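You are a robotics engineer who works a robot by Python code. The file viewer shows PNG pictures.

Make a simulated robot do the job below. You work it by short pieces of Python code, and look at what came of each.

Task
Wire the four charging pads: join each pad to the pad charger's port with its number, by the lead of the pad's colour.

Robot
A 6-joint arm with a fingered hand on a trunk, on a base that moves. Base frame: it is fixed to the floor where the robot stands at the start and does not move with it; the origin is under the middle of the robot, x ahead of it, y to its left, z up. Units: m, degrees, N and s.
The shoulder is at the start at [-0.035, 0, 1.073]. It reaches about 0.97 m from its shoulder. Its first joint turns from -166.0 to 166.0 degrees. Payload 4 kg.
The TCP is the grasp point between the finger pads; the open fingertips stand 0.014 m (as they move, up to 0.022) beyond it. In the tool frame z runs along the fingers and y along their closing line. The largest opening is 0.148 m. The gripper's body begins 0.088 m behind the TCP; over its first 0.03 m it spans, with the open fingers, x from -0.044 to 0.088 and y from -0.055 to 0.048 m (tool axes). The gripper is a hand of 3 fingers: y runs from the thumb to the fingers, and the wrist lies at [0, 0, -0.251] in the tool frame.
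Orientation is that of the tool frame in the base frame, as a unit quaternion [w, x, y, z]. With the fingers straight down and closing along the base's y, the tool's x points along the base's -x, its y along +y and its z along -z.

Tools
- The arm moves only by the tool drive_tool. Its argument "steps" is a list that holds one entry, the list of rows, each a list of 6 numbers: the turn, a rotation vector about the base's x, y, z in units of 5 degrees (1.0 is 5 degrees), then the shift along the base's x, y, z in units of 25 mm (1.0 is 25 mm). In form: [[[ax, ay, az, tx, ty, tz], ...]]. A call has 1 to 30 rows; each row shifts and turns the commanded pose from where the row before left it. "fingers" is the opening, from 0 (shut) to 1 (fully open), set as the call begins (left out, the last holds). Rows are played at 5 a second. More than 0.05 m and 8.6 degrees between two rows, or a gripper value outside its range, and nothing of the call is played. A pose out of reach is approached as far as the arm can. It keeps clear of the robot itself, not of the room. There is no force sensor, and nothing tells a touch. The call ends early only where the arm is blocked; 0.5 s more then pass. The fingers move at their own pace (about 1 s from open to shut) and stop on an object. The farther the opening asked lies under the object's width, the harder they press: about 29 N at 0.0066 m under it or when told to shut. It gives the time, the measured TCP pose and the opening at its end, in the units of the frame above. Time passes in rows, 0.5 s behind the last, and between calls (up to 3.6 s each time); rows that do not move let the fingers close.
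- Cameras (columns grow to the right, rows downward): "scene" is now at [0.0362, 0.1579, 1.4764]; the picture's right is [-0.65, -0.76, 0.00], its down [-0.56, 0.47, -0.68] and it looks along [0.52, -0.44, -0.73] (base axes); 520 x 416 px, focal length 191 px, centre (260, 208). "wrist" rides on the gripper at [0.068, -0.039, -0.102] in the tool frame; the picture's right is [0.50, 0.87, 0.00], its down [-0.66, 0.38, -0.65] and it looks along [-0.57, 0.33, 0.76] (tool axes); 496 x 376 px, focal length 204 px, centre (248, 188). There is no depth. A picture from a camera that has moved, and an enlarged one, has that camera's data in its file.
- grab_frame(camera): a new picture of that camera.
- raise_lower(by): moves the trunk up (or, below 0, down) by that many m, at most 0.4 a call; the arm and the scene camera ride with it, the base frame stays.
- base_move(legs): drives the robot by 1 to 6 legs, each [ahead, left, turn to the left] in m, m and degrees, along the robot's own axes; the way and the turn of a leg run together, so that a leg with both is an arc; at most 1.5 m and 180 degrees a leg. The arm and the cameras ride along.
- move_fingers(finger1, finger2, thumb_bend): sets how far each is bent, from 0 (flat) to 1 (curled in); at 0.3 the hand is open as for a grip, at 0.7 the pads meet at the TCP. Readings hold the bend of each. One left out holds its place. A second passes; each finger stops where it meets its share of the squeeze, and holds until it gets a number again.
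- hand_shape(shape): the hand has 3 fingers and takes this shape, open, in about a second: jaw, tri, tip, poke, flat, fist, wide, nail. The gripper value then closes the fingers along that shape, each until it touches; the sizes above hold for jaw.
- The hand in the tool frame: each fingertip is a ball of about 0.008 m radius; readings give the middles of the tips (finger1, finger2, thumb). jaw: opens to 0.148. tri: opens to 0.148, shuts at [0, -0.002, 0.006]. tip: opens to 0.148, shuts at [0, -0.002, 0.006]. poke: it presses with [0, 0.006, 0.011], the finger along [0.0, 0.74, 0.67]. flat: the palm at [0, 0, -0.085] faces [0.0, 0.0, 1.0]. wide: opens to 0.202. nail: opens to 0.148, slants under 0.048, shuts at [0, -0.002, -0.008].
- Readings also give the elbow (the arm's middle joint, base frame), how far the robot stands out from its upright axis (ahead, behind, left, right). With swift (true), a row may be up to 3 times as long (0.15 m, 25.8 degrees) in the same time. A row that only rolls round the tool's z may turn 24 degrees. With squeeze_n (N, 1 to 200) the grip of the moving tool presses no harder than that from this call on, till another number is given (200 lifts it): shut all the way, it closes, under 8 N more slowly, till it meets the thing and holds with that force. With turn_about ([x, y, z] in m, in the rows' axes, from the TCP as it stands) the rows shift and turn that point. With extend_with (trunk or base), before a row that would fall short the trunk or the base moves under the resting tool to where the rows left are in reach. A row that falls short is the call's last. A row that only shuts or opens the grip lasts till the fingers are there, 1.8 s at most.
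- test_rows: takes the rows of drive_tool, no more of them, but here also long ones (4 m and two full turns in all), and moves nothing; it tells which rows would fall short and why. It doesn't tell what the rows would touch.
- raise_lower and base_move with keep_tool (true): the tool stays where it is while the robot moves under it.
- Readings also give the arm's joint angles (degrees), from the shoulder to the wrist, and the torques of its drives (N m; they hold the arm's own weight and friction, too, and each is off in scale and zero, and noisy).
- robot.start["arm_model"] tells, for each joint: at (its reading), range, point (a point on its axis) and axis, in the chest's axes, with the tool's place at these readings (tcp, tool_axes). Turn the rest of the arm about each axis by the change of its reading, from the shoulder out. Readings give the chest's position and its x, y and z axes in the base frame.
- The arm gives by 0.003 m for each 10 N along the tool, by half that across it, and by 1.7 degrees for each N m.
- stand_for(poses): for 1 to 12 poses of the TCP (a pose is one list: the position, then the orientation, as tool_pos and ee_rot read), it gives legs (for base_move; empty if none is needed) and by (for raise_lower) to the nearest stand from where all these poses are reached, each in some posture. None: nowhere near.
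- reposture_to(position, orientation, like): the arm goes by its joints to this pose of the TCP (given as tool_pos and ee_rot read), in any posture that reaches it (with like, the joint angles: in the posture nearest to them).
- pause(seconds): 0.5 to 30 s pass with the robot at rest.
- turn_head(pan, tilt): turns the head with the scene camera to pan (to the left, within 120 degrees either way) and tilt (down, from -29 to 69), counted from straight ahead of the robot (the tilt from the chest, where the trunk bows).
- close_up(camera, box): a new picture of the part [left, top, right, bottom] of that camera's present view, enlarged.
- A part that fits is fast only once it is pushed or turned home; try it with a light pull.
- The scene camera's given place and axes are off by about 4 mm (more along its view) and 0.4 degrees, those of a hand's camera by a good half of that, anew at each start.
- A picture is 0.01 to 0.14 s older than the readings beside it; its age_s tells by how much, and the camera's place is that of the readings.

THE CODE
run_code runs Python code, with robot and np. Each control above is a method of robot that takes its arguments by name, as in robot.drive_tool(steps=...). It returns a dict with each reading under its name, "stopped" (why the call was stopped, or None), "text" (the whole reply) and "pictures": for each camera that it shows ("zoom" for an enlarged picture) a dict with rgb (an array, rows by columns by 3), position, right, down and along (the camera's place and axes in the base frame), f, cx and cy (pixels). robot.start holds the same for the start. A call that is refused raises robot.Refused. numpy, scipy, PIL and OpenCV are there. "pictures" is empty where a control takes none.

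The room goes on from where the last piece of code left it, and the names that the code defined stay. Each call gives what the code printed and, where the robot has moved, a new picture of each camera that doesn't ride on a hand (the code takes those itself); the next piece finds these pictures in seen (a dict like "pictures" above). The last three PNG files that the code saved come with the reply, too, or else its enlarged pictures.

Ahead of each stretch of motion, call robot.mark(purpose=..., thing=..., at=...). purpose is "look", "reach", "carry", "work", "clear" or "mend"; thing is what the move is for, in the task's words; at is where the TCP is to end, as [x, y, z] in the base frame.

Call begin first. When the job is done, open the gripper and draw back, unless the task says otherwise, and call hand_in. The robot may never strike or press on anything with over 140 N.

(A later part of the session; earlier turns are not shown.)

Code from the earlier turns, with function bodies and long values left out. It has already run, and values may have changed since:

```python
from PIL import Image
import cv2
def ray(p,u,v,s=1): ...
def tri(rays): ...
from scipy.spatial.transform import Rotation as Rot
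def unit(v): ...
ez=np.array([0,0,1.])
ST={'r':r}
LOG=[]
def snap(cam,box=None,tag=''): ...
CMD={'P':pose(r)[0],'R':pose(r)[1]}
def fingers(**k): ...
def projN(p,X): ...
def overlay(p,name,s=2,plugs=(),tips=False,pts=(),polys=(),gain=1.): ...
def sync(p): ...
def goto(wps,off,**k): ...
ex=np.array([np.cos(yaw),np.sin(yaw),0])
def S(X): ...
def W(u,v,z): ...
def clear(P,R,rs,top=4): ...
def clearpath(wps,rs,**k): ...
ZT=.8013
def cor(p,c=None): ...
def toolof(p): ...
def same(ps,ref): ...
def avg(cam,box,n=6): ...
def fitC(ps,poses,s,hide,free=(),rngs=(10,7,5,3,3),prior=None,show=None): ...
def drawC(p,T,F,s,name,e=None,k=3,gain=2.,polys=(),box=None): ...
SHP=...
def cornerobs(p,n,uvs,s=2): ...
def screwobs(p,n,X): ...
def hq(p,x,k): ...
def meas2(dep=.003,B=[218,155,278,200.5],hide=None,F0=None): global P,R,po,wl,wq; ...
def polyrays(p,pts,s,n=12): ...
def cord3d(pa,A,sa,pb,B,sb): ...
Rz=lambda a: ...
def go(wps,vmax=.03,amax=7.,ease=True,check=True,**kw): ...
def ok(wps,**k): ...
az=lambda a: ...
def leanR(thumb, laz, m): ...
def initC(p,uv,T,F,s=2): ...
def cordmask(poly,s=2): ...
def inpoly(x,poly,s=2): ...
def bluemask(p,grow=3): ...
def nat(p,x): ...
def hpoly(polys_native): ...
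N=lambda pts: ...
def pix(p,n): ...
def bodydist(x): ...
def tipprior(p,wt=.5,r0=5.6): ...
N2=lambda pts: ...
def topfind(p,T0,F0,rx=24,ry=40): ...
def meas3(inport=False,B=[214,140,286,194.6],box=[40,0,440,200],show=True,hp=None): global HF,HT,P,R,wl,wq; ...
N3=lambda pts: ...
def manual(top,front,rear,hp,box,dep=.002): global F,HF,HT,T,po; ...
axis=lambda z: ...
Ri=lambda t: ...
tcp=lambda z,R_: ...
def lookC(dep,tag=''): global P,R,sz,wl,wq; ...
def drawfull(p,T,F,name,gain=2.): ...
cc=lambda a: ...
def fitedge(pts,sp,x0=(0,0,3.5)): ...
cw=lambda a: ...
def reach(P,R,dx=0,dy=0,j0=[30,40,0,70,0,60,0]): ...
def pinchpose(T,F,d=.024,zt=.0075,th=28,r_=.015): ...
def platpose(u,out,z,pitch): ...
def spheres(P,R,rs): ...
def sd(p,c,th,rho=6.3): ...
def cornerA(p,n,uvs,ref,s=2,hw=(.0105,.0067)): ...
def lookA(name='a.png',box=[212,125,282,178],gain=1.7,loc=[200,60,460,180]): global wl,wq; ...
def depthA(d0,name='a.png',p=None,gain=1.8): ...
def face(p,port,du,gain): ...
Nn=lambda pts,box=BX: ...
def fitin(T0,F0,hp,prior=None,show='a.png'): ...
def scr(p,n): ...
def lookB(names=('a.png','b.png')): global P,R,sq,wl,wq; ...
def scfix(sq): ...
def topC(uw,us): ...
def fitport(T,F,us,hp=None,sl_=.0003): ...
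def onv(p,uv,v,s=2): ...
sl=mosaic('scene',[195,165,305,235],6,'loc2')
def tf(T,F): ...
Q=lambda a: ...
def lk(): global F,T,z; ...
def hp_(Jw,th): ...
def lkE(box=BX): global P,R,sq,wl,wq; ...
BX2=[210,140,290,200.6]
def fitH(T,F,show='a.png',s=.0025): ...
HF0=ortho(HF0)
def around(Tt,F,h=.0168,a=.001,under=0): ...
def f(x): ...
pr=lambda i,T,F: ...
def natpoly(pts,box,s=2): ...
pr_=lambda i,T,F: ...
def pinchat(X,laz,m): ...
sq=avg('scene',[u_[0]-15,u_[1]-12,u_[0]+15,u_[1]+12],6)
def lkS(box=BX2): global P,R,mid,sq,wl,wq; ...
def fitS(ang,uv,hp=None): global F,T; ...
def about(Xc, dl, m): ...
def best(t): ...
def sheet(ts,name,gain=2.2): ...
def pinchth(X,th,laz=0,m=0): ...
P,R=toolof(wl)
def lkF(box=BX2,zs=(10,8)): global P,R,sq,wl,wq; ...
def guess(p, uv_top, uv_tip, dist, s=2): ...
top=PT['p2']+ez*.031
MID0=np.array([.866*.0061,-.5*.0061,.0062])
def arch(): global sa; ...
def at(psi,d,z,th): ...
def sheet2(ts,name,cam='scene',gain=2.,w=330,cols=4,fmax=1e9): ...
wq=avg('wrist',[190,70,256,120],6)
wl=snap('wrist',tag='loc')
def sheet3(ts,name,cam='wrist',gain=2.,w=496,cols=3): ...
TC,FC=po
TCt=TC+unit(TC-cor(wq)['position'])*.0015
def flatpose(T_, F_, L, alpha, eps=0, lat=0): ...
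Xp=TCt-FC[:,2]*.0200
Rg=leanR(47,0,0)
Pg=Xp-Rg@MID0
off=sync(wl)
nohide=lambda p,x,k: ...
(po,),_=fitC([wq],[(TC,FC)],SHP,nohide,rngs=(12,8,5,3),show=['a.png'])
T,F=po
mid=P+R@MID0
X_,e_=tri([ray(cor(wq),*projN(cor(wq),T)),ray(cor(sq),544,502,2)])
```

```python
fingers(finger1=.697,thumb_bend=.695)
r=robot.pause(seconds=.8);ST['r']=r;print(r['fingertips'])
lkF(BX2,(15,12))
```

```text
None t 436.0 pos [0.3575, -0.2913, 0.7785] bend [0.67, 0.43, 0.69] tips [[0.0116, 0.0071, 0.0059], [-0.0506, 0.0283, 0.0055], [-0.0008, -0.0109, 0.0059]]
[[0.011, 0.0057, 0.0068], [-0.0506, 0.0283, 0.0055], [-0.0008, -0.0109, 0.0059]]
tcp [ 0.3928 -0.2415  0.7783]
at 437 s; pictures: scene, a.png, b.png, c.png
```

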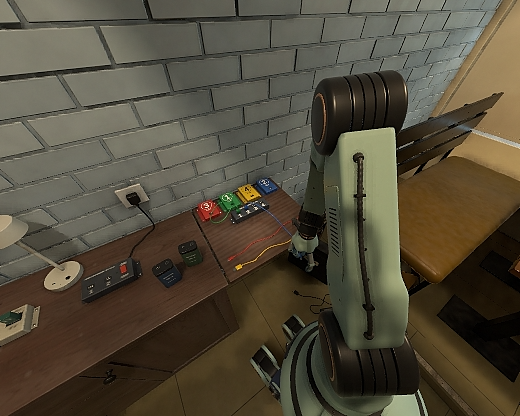

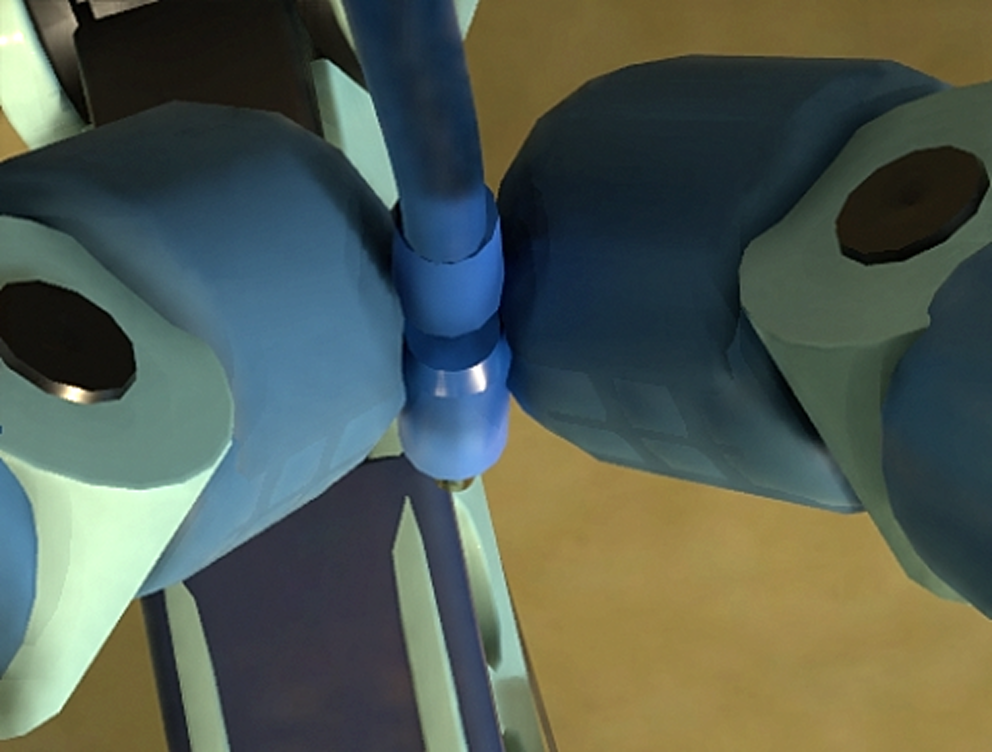

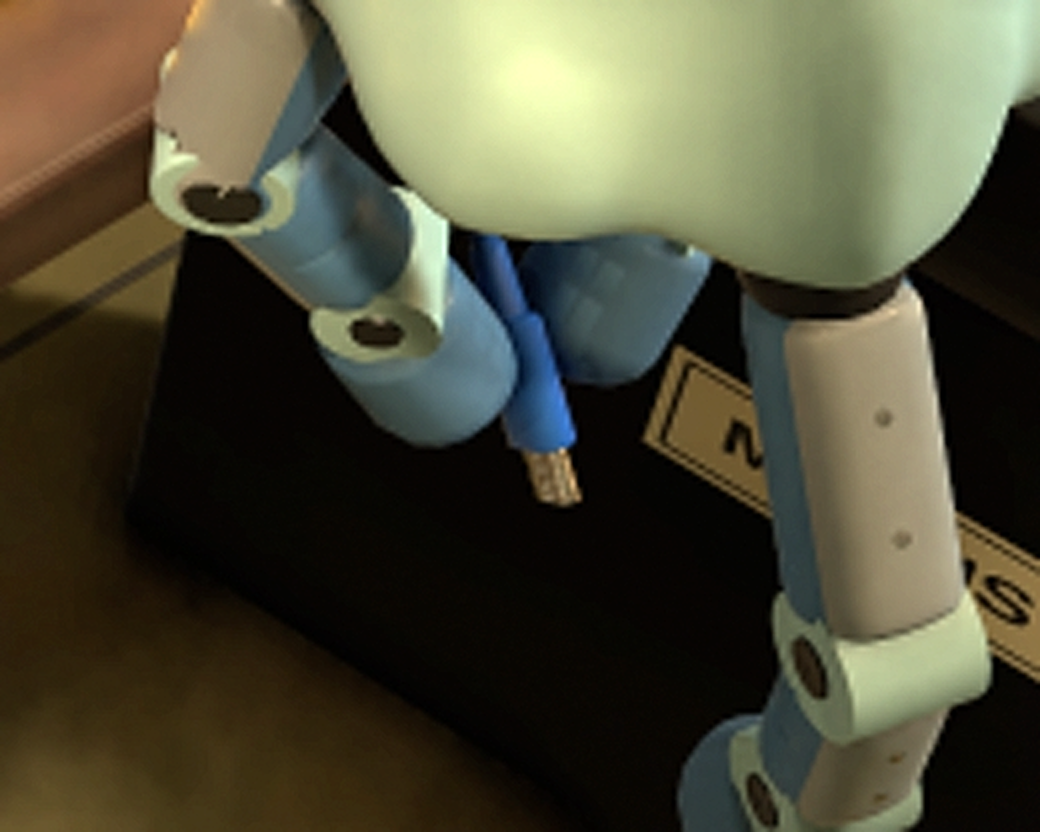

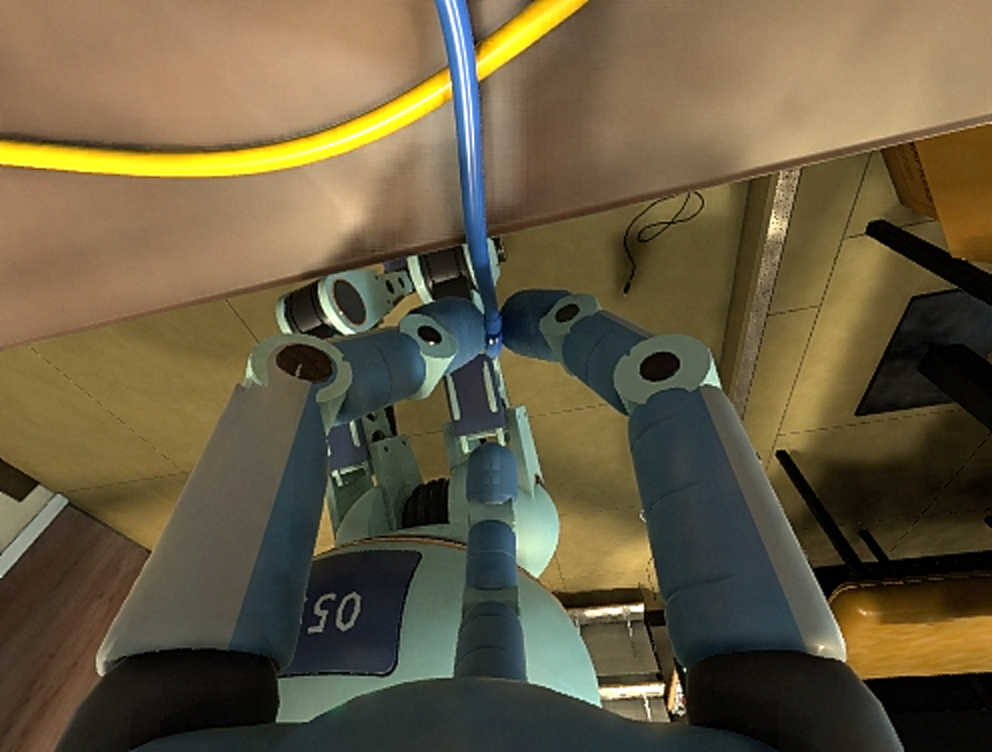

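```python
mid=P+R@((wl['tips'][0]+wl['tips'][2])/2);MID=MID0*[.92,.92,1]
off=sync(wl)
wps=[pinchth(W(.395,-.245,.805),50),pinchth(W(.43,-.30,.85),68,200,4),pinchth(W(.52,-.37,.865),95,225,20),pinchth(W(.60,-.392,.85),112,235,45),pinchat(W(.622,-.392,ZT+.019+.004),235,55)]
print(clearpath(wps,[.0125,.058,.0125],vmax=.03,amax=7),ok(wps,vmax=.03,amax=7))
robot.mark(purpose='mend',thing='blue lead, small plug',at=wps[-1][0].tolist())
goto(wps,off,vmax=.03,amax=7)
lkS()
```

```text
[(np.float64(10.6), 'tip1', 'shelf', 14), (np.float64(10.8), 'l2', 'shelf', 0), (np.float64(11.8), 'tip1', 'shelf', 13)] every row is in reach
rows 15 t 440.1 pos [ 0.5581 -0.4773  0.8233] err mm [-1.  -2.  -1.4] deg [-0.29 -0.12  0.04] j [58.4, 62.6, 0.0, 66.4, 61.5, 80.6, -18.2] tq [4.71, -24.08, 0.18, -5.59, 0.67, 0.51, 0.0] bend [0.68, 0.43, 0.68] tips [[0.0103, 0.0059, 0.0058], [-0.0506, 0.0283, 0.0055], [0.0001, -0.0108, 0.0063]]
mid [ 0.6231 -0.3902  0.8232]
at 440 s; pictures: scene, a.png, b.png
```

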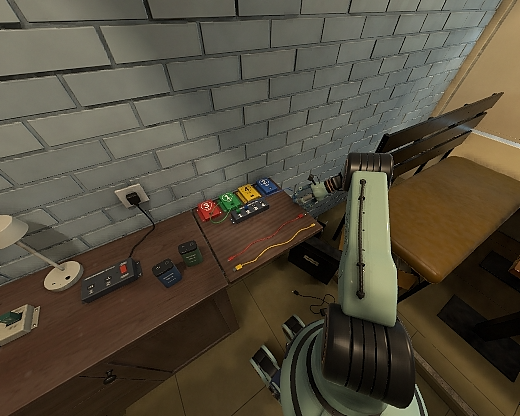

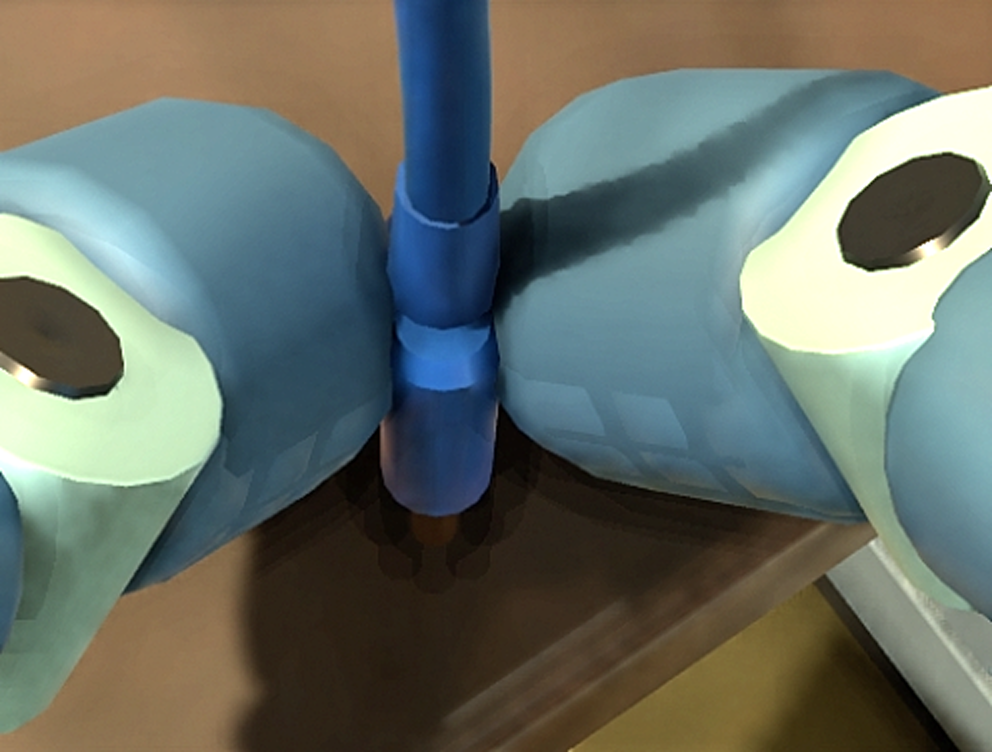

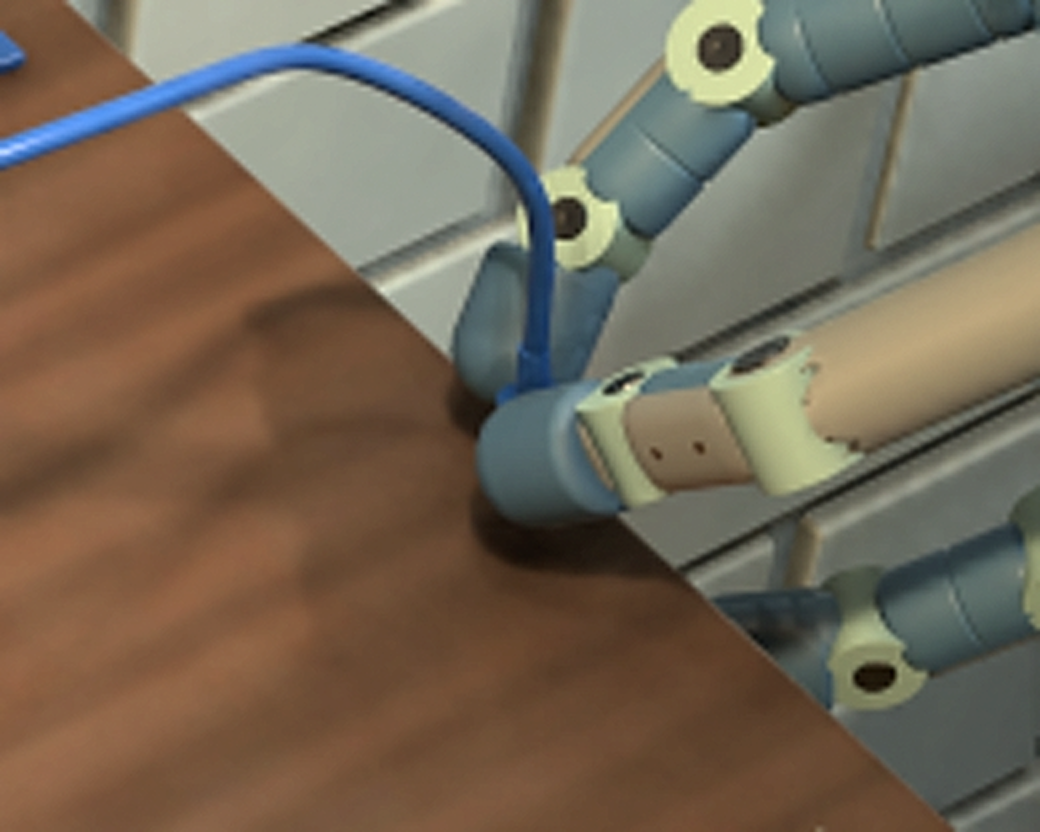

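```python
fitS(60,(446,185))
X_,e_=tri([ray(cor(wq),446,185,2),ray(cor(sq),535,356,2)]);print('relief top',S(X_),e_,'fit',S(T-F[:,2]*.0327))
```

```text
med res 0.25 n 156 {}
raw pinch in plug frame [  0.8   0.9 -19.7] angle in hand 62.4 tilt (tip outward +) 7.3 sideways -1.2 tip [ 0.6201 -0.3923  0.8038]
relief top [ 0.6224 -0.3898  0.8371] [0.0003679817185908098, 0.0003679817185907906] fit [ 0.6231 -0.3893  0.8362]
at 440 s; pictures: c.png
```

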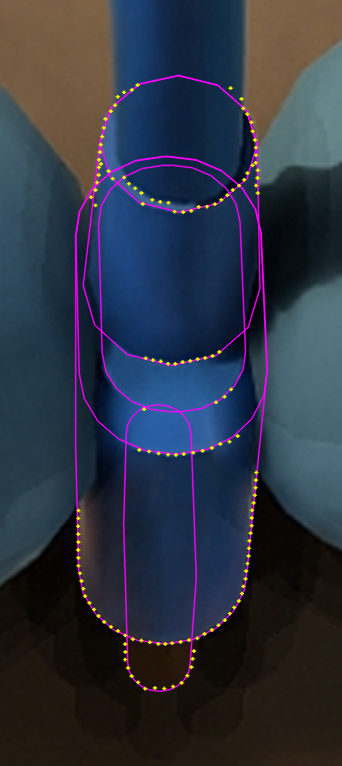

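```python
MID=R.T@(mid-P);Xc=CMD['P']+CMD['R']@MID
go([about(Xc,-ez*.0012+az(55)*.002,-7),about(Xc,-ez*.0041+az(55)*.002,-7),about(Xc,-ez*.0056-az(55)*.0012,14)],vmax=.002,amax=4.5)
lkS()
```

```text
rows 8 t 442.0 pos [ 0.5602 -0.4779  0.8211] err mm [ 1.9 -1.7 -0.1] deg [-0.32 -0.31 -0.32] j [55.4, 55.8, 0.0, 71.8, 52.7, 69.4, -13.0] tq [3.73, -22.71, 0.08, -5.87, 0.38, 0.25, 0.03] bend [0.68, 0.43, 0.68] tips [[0.0102, 0.0044, 0.0056], [-0.0506, 0.0283, 0.0055], [0.0001, -0.0108, 0.0063]]
mid [ 0.6223 -0.391   0.8206]
at 442 s; pictures: scene, a.png, b.png
```

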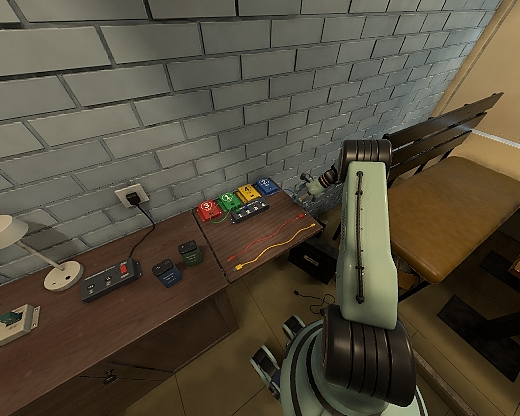

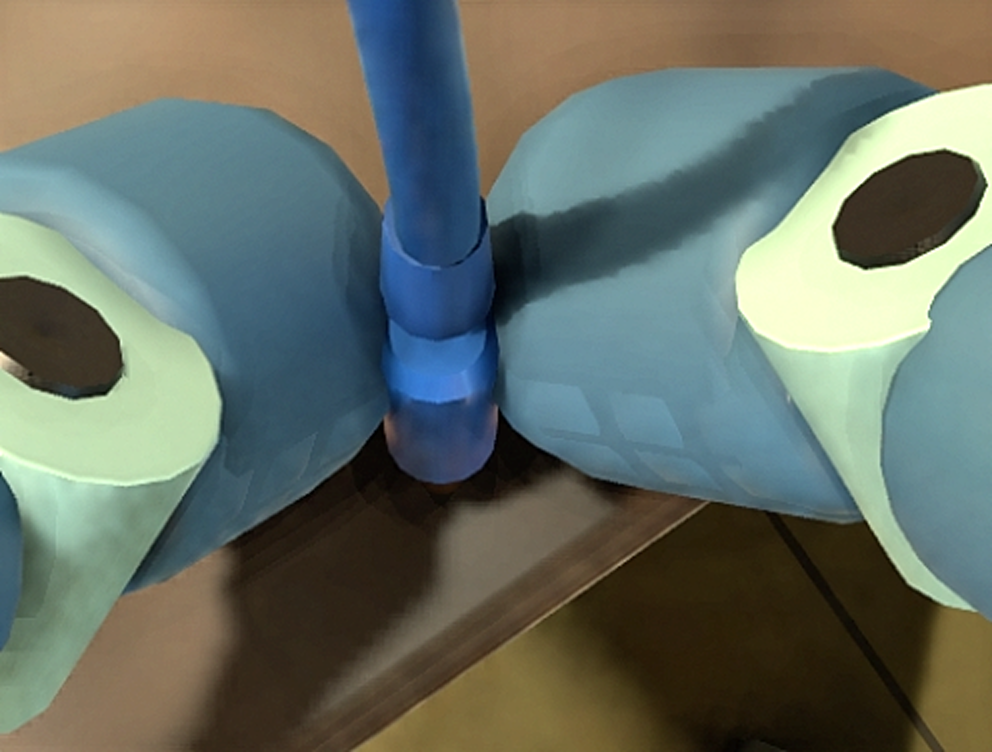

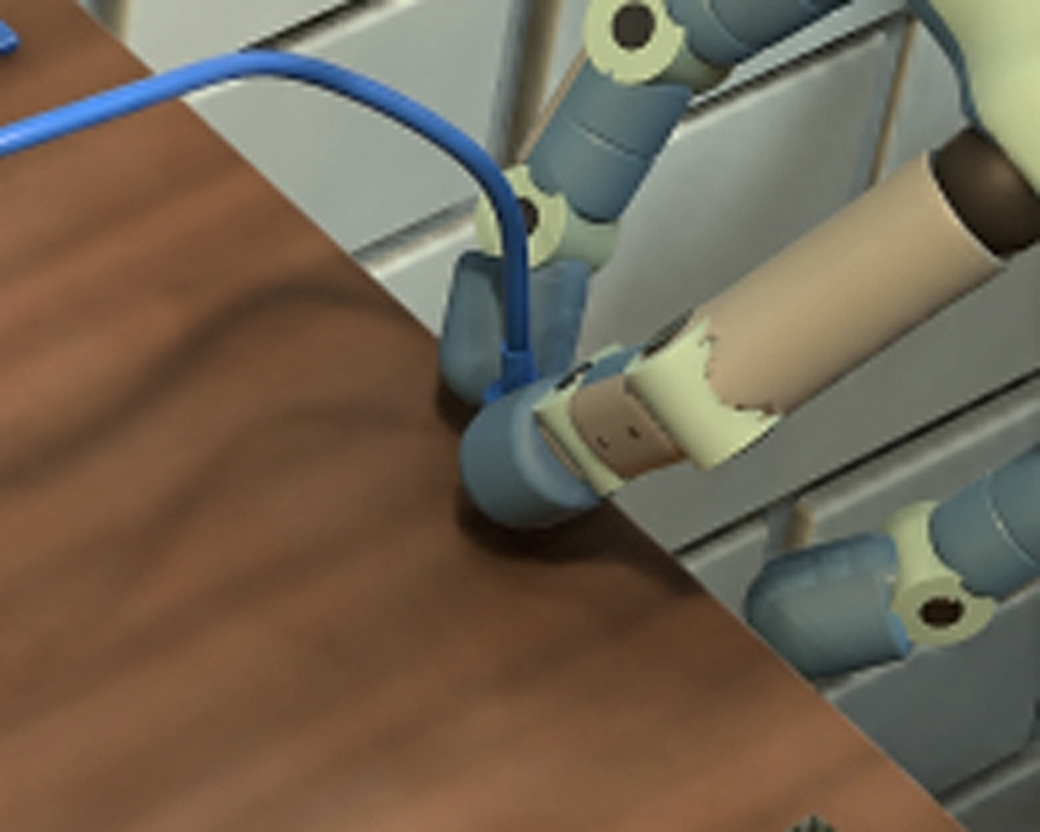

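```python
fitS(52,(436,225))
X_,e_=tri([ray(cor(wq),436,225,2),ray(cor(sq),517,352,2)]);print('relief top',S(X_),e_,'fit',S(T-F[:,2]*.0327))
```

```text
med res 0.31 n 123 {}
raw pinch in plug frame [  1.3   0.5 -17.7] angle in hand 52.9 tilt (tip outward +) 11.7 sideways -0.0 tip [ 0.6191 -0.3948  0.8035]
relief top [ 0.6231 -0.3893  0.8339] [0.00019254122915204978, 0.00019254122915201403] fit [ 0.623  -0.3894  0.8355]
at 442 s; pictures: c.png
```

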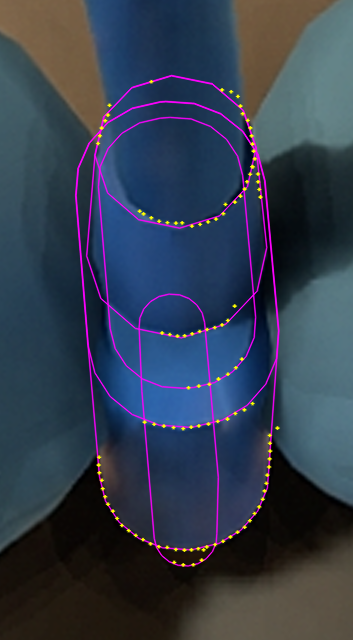

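```python
Xc=CMD['P']+CMD['R']@MID
go([about(Xc,-ez*.0014+az(235)*.0045,0),about(Xc,-ez*.0032+az(235)*.0058,20)],vmax=.0016,amax=4.5)
lkS()
```

```text
rows 9 t 444.1 pos [ 0.5544 -0.4817  0.8203] err mm [-0.5 -1.8 -0.4] deg [-0.    0.16 -0.29] j [49.7, 48.8, 0.0, 76.1, 34.8, 56.6, 1.6] tq [3.72, -22.3, 0.26, -5.86, 0.23, 0.02, 0.0] bend [0.68, 0.43, 0.68] tips [[0.0102, 0.0044, 0.0056], [-0.0506, 0.0283, 0.0055], [0.0007, -0.0115, 0.0053]]
mid [ 0.6184 -0.3956  0.8186]
at 444 s; pictures: scene, a.png, b.png
```

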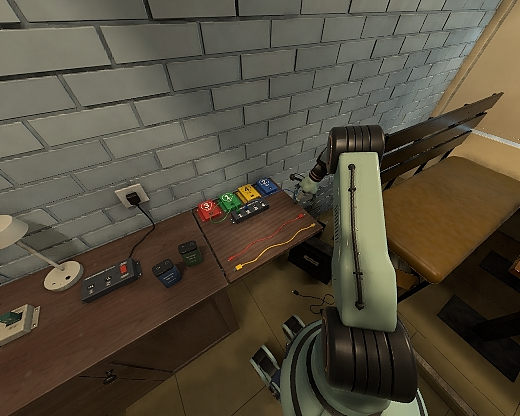

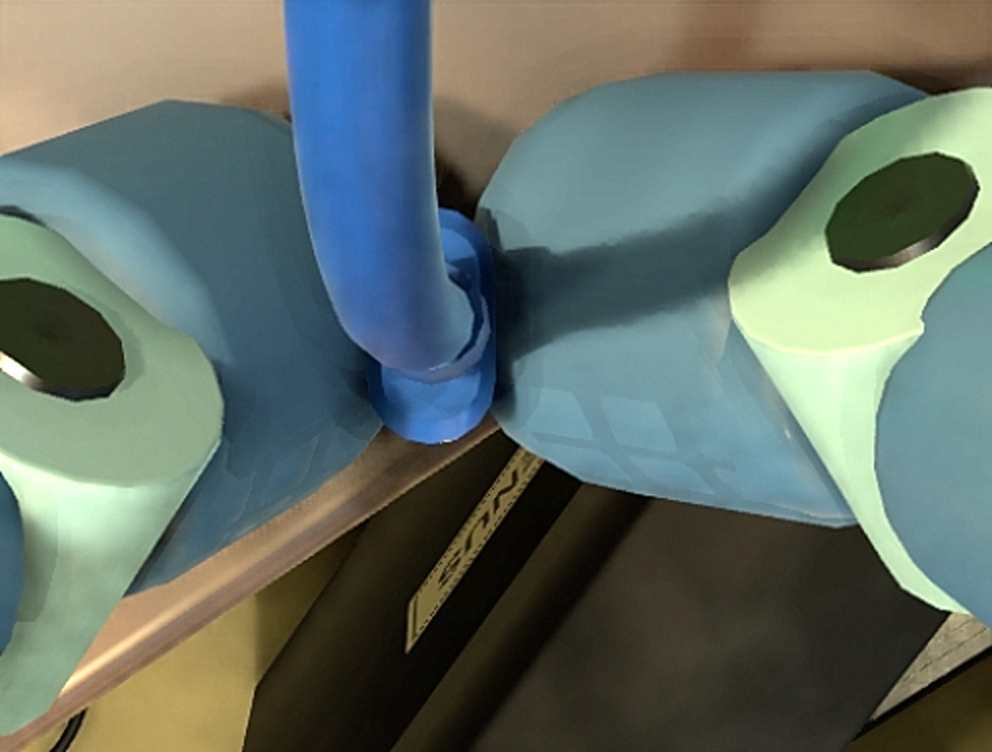

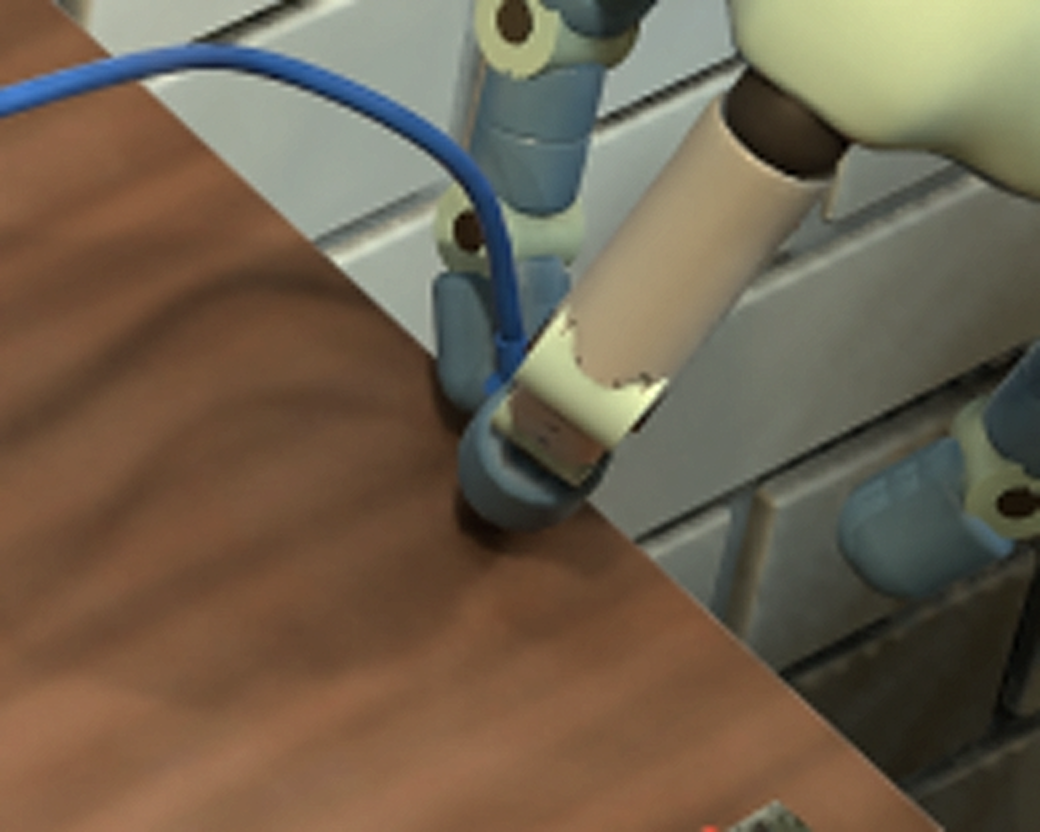

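```python
Xc=CMD['P']+CMD['R']@MID
go([about(Xc,az(235)*.004,-14),about(Xc,-ez*.0012+az(235)*.0046,-9),about(Xc,-ez*.0028+az(235)*.0058,4)],vmax=.002,amax=4.5)
lkS()
```

```text
rows 8 t 446.2 pos [ 0.5512 -0.4861  0.8173] err mm [ 0.1 -2.1 -1.2] deg [-0.31  0.11 -0.21] j [48.6, 48.2, 0.0, 76.8, 30.4, 54.0, 4.9] tq [3.13, -22.1, 0.26, -6.13, 0.18, 0.01, 0.03] bend [0.69, 0.43, 0.69] tips [[0.0083, 0.0064, 0.0063], [-0.0506, 0.0283, 0.0055], [-0.0001, -0.0077, 0.0053]]
mid [ 0.6144 -0.4039  0.8128]
at 447 s; pictures: scene, a.png, b.png
```

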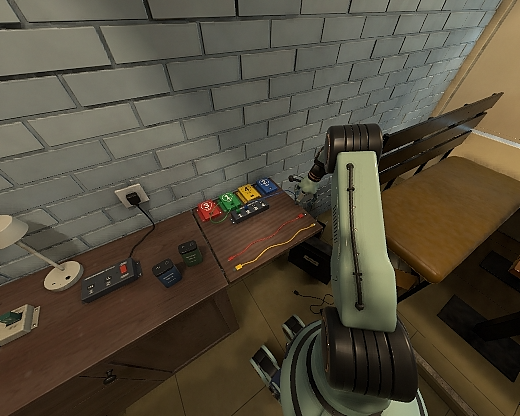

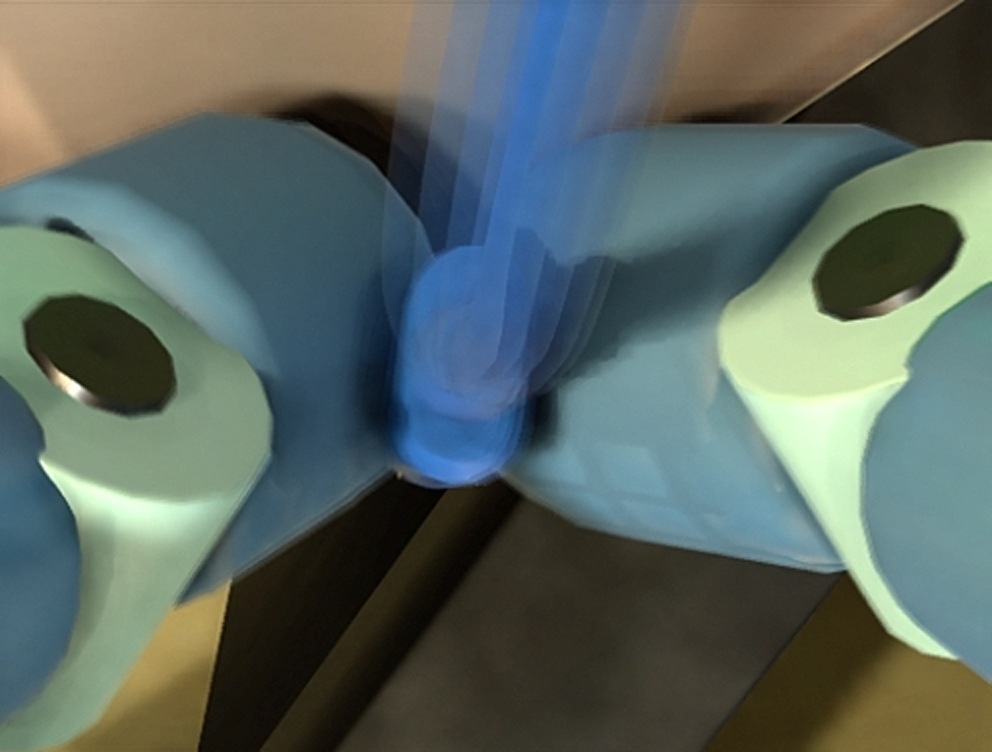

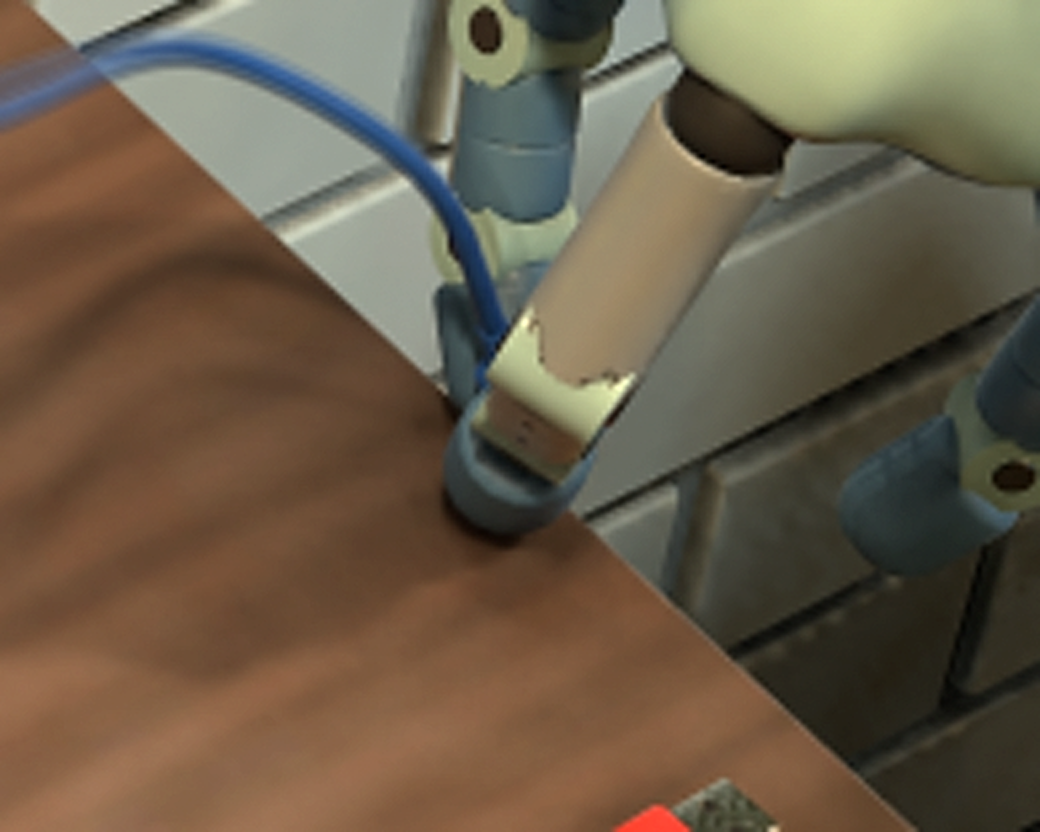

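```python
ps=[snap('wrist',BX2) for i in range(4)]
Image.fromarray(np.vstack([np.hstack([np.clip(p['rgb']*2.5,0,255).astype(np.uint8) for p in ps[i:i+2]]) for i in (0,2)])).save('a.png')
wl=snap('wrist');overlay(wl,'c.png',2,gain=1.8);print([p['age_s'] if 'age_s' in p else None for p in ps]);print(S(toolof(wl)[0]))
```

```text
[0.049, 0.049, 0.049, 0.049]
[ 0.6101 -0.4074  0.8172]
at 447 s; pictures: a.png, c.png
```

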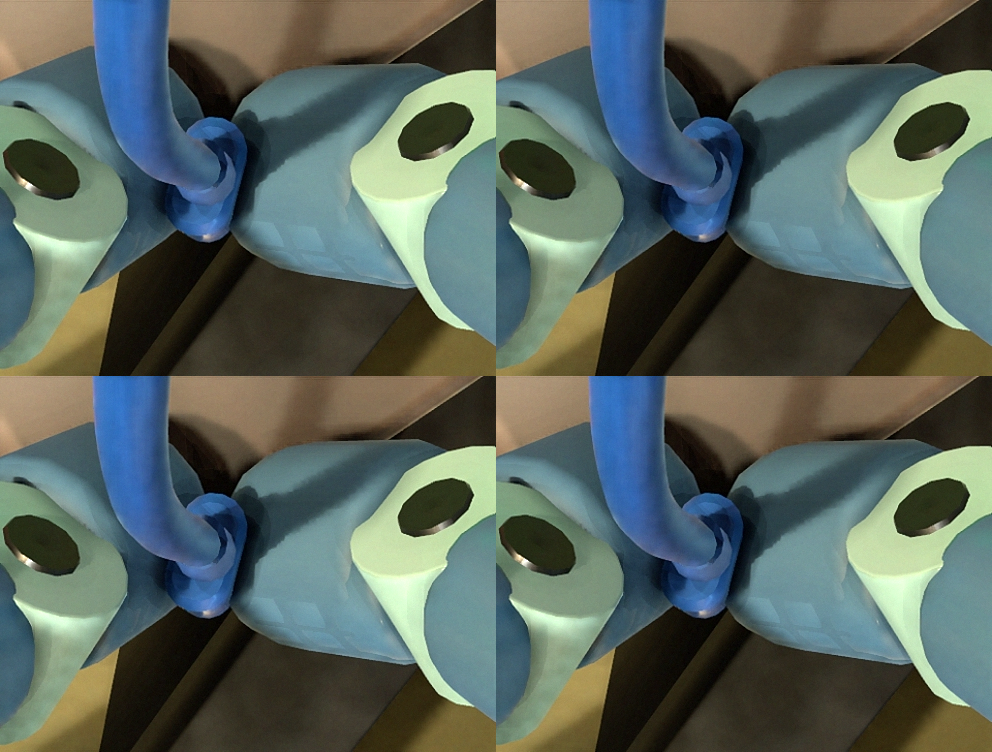

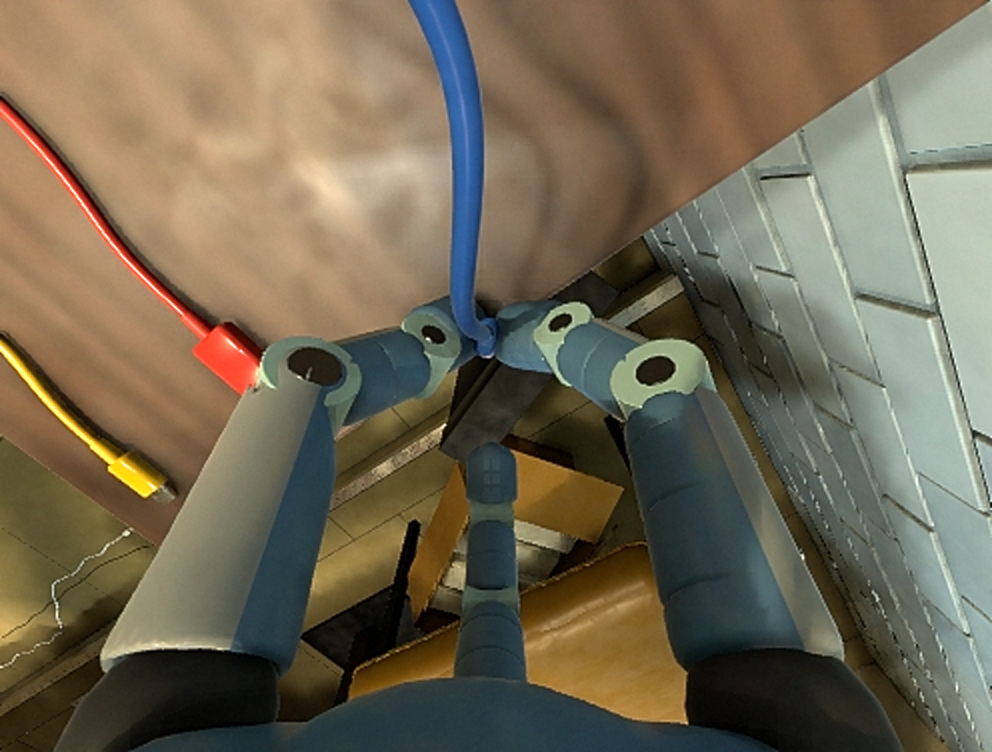

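```python
s1=avg('scene',[235,168,320,236],4);same([s1],sl);P,R=toolof(wl);mid=P+R@((wl['tips'][0]+wl['tips'][2])/2)
pl=[top+(mid*[1,1,0]+ez*top[2]-top)*k+ez*h for k in np.linspace(0,1,6) for h in (-.066,-.03,0,.03)]
overlay(s1,'a.png',2,gain=1.8,pts=pl);print(S(mid))
c=[p for p in LOG if abs(p['t']-403.7)<.1 and p['cam']=='wrist'][-1]
Image.fromarray(cv2.resize(np.clip(c['rgb'][120:200,200:290]*2.2,0,255).astype(np.uint8),None,fx=8,fy=8,interpolation=cv2.INTER_CUBIC)).save('b.png')
```

```text
[ 0.6144 -0.4038  0.8128]
at 447 s; pictures: a.png, b.png
```

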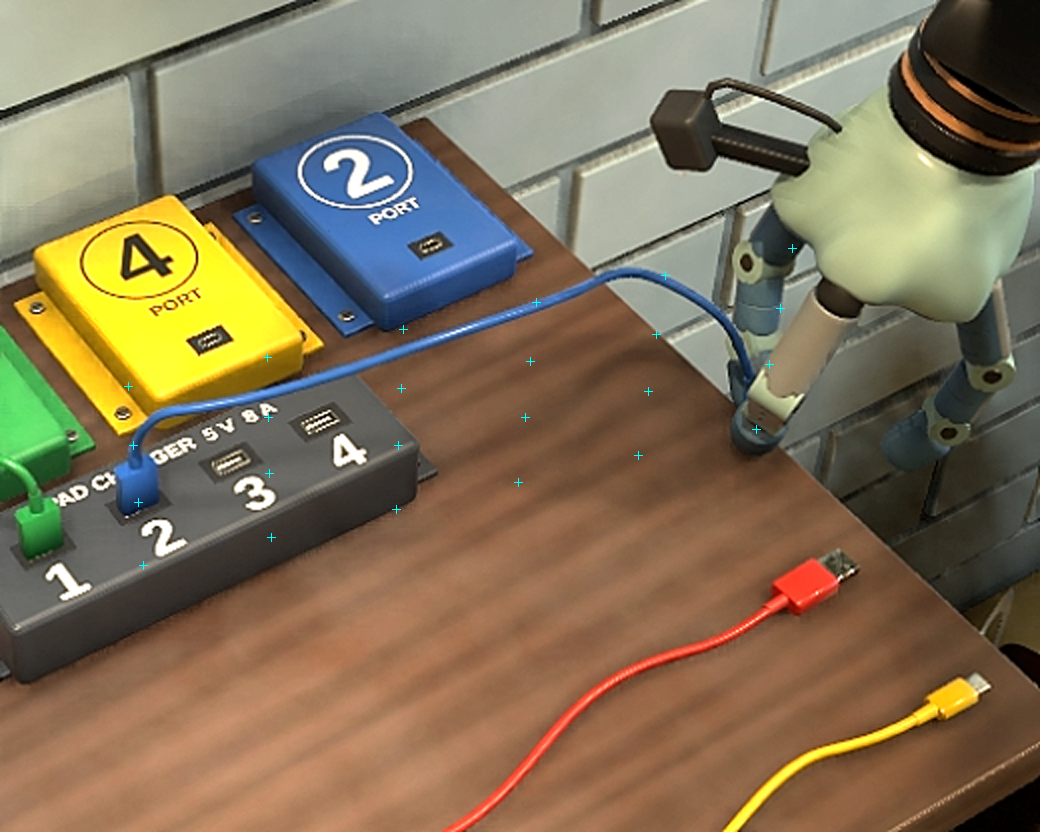

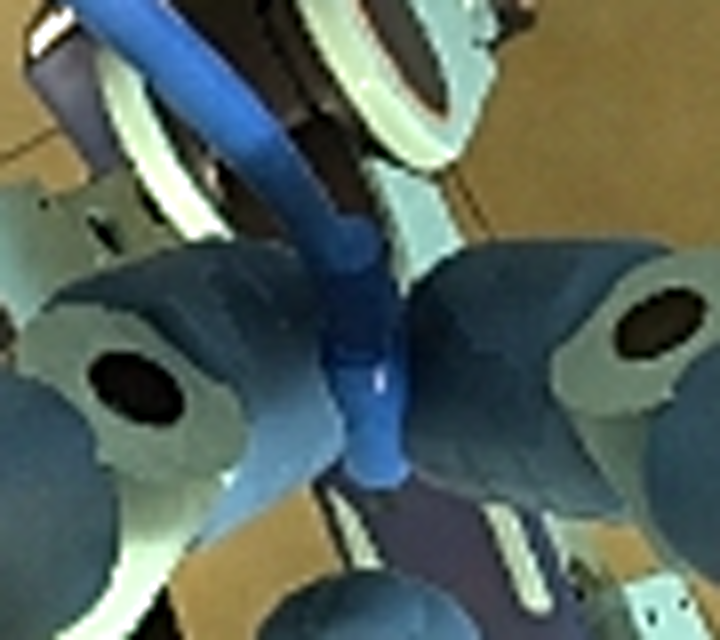

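```python
MID=np.array([.866*.0047,-.5*.0047,.006])
def jointat(psi,dist,z,m,alpha=37,L=.0115):
    Rg=leanR(psi-120,psi,m);tl=np.radians(alpha-m);a_=az(psi)*np.sin(tl)-ez*np.cos(tl)
    J_=top+az(psi)*np.sqrt(dist**2-(z-top[2])**2);J_[2]=z
    return J_+a_*(.0238-L)-Rg@MID,Rg
for psi in (232,240,248):
  for m in (40,55,70):
    w_=jointat(psi,.34,.84,m);print(psi,m,S(w_[0]).round(3),reach(*w_,j0=ST['r']['joint angles']),clear(*w_,[.01,.01,.01],1))
```

```text
232 40 [ 0.471 -0.432  0.829] ([69.0, 49.0, 0.0, 90.0, 50.0, 68.0, -26.0], np.float64(0.0)) [(np.float64(24.6), 'tip2', 'shelf')]
232 55 [ 0.472 -0.429  0.828] ([72.0, 57.0, 0.0, 84.0, 56.0, 81.0, -31.0], np.float64(0.0)) [(np.float64(23.2), 'tip1', 'shelf')]
232 70 [ 0.474 -0.427  0.827] ([73.0, 66.0, 0.0, 77.0, 62.0, 94.0, -34.0], np.float64(0.0)) [(np.float64(18.7), 'tip1', 'shelf')]
240 40 [ 0.51  -0.459  0.829] ([66.0, 56.0, 0.0, 73.0, 44.0, 76.0, -22.0], np.float64(0.0)) [(np.float64(44.4), 'tip2', 'shelf')]
240 55 [ 0.512 -0.456  0.828] ([68.0, 65.0, 0.0, 64.0, 52.0, 90.0, -24.0], np.float64(0.0)) [(np.float64(42.5), 'tip2', 'shelf')]
240 70 [ 0.514 -0.453  0.827] ([69.0, 75.0, 0.0, 53.0, 60.0, 103.0, -23.0], np.float64(0.0)) [(np.float64(41.3), 'tip2', 'shelf')]
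248 40 [ 0.554 -0.48   0.829] ([63.0, 66.0, 0.0, 49.0, 41.0, 88.0, -16.0], np.float64(0.0)) [(np.float64(63.8), 'tip2', 'shelf')]
248 55 [ 0.555 -0.477  0.828] ([65.0, 79.0, 0.0, 30.0, 51.0, 104.0, -13.0], np.float64(0.0)) [(np.float64(61.5), 'tip2', 'shelf')]
248 70 [ 0.556 -0.474  0.827] ([66.0, 93.0, 0.0, 12.0, 65.0, 114.0, -4.0], np.float64(0.071)) [(np.float64(59.7), 'tip2', 'shelf')]
at 447 s; pictures: none, as the robot has not moved
```

```python
robot.mark(purpose='mend',thing='blue lead, small plug',at=jointat(240,.33,.84,55)[0].tolist())
off=sync(wl)
goto([pinchat(W(.61,-.408,.826),236,18),pinchat(W(.58,-.42,.838),238,24)],off,vmax=.006,amax=4,fingers=.035,squeeze_n=10)
r=robot.pause(seconds=.6);ST['r']=r;print(r['fingertips'])
lkS()
```

```text
rows 9 t 448.8 pos [ 0.5159 -0.4989  0.8413] err mm [ 0.6 -1.2 -1.5] deg [-0.52 -0.07  0.03] j [54.7, 47.5, 0.0, 77.0, 35.7, 61.8, -5.9] tq [3.5, -21.76, 0.42, -6.54, 0.31, 0.19, 0.03] bend [0.7, 0.7, 0.7] tips [[0.0068, 0.006, 0.0048], [-0.0102, 0.0067, 0.0022], [0.0008, -0.0058, 0.0054]]
[[0.0068, 0.006, 0.0048], [-0.0111, 0.007, 0.0017], [0.0001, -0.0069, 0.0048]]
mid [ 0.5815 -0.4218  0.8384]
at 449 s; pictures: scene, a.png, b.png
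```

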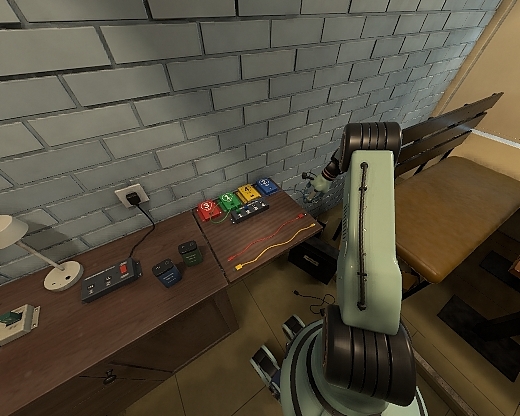

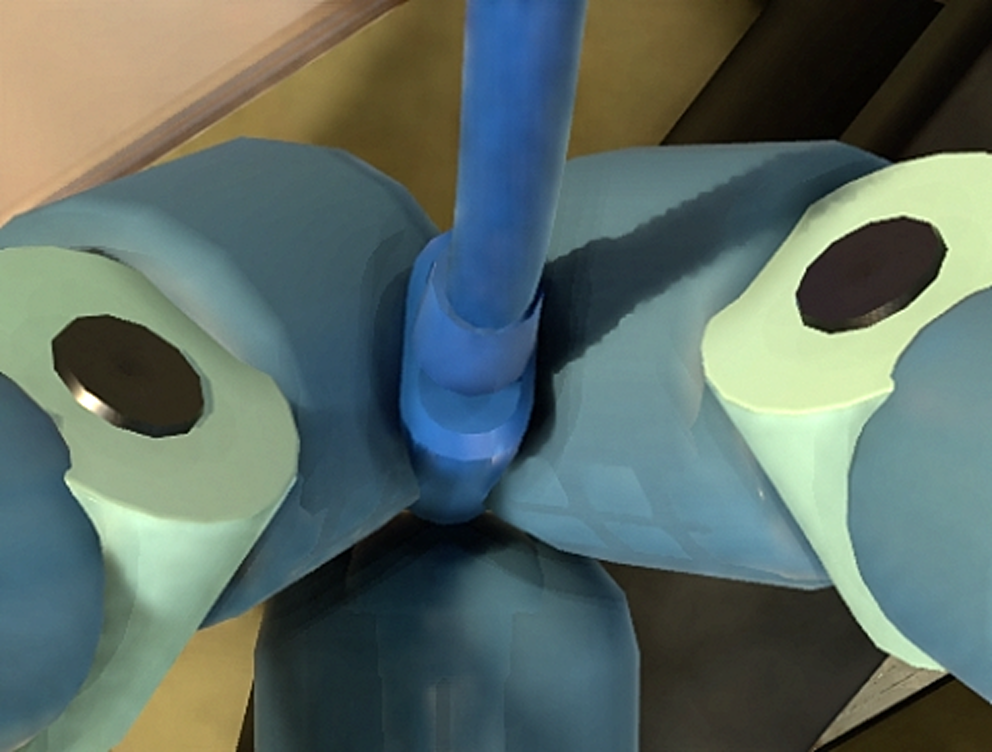

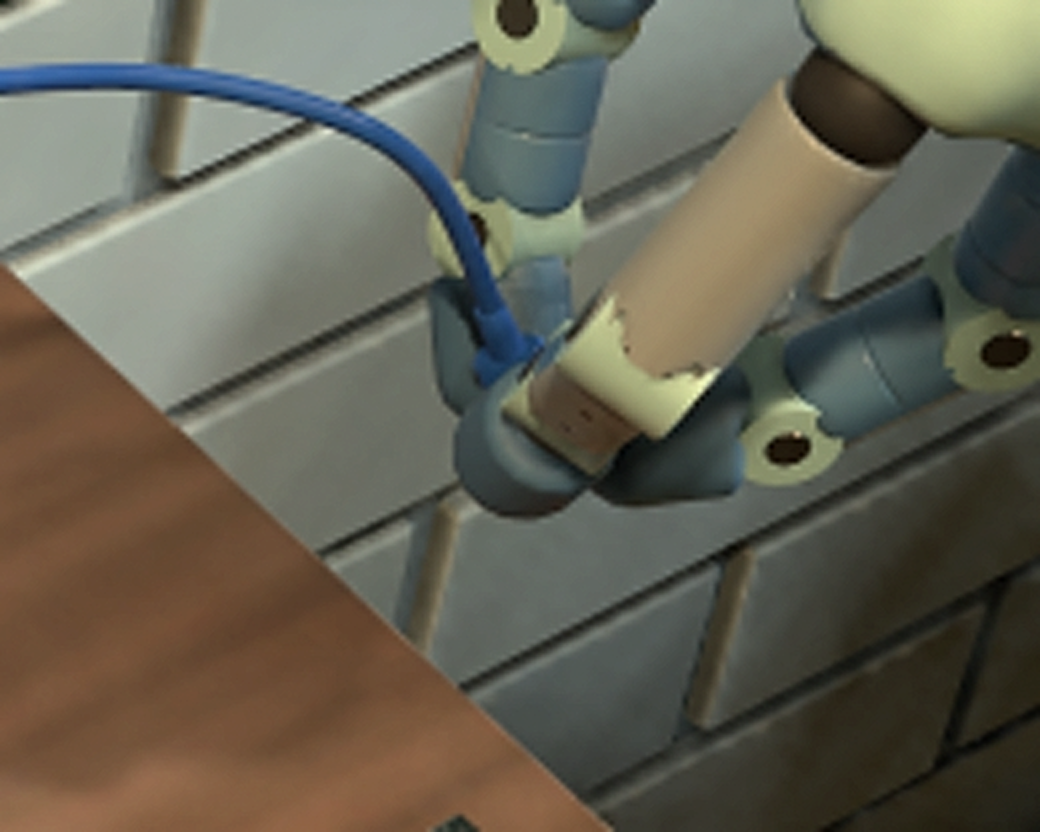

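```python
off=sync(wl)
goto([jointat(242,.30,.845,50,47),jointat(240,.325,.842,68,47),jointat(240,.336,.842,70,47)],off,vmax=.012,amax=6)
lkS();sa=avg('scene',[232,175,330,253],4);overlay(sa,'c.png',2,gain=1.8)
```

```text
rows 9 t 451.7 pos [ 0.4496 -0.517   0.8299] err mm [ 0.4 -1.7  0.2] deg [-0.11 -0.12 -0.01] j [69.4, 74.3, 0.0, 54.0, 60.5, 103.3, -23.1] tq [5.01, -23.78, 0.1, -5.57, 0.55, 0.67, -0.07] bend [0.7, 0.68, 0.7] tips [[0.0073, 0.0041, 0.0059], [-0.012, 0.007, 0.0035], [0.0008, -0.008, 0.006]]
mid [ 0.517  -0.4448  0.8319]
at 453 s; pictures: scene, a.png, b.png, c.png
```

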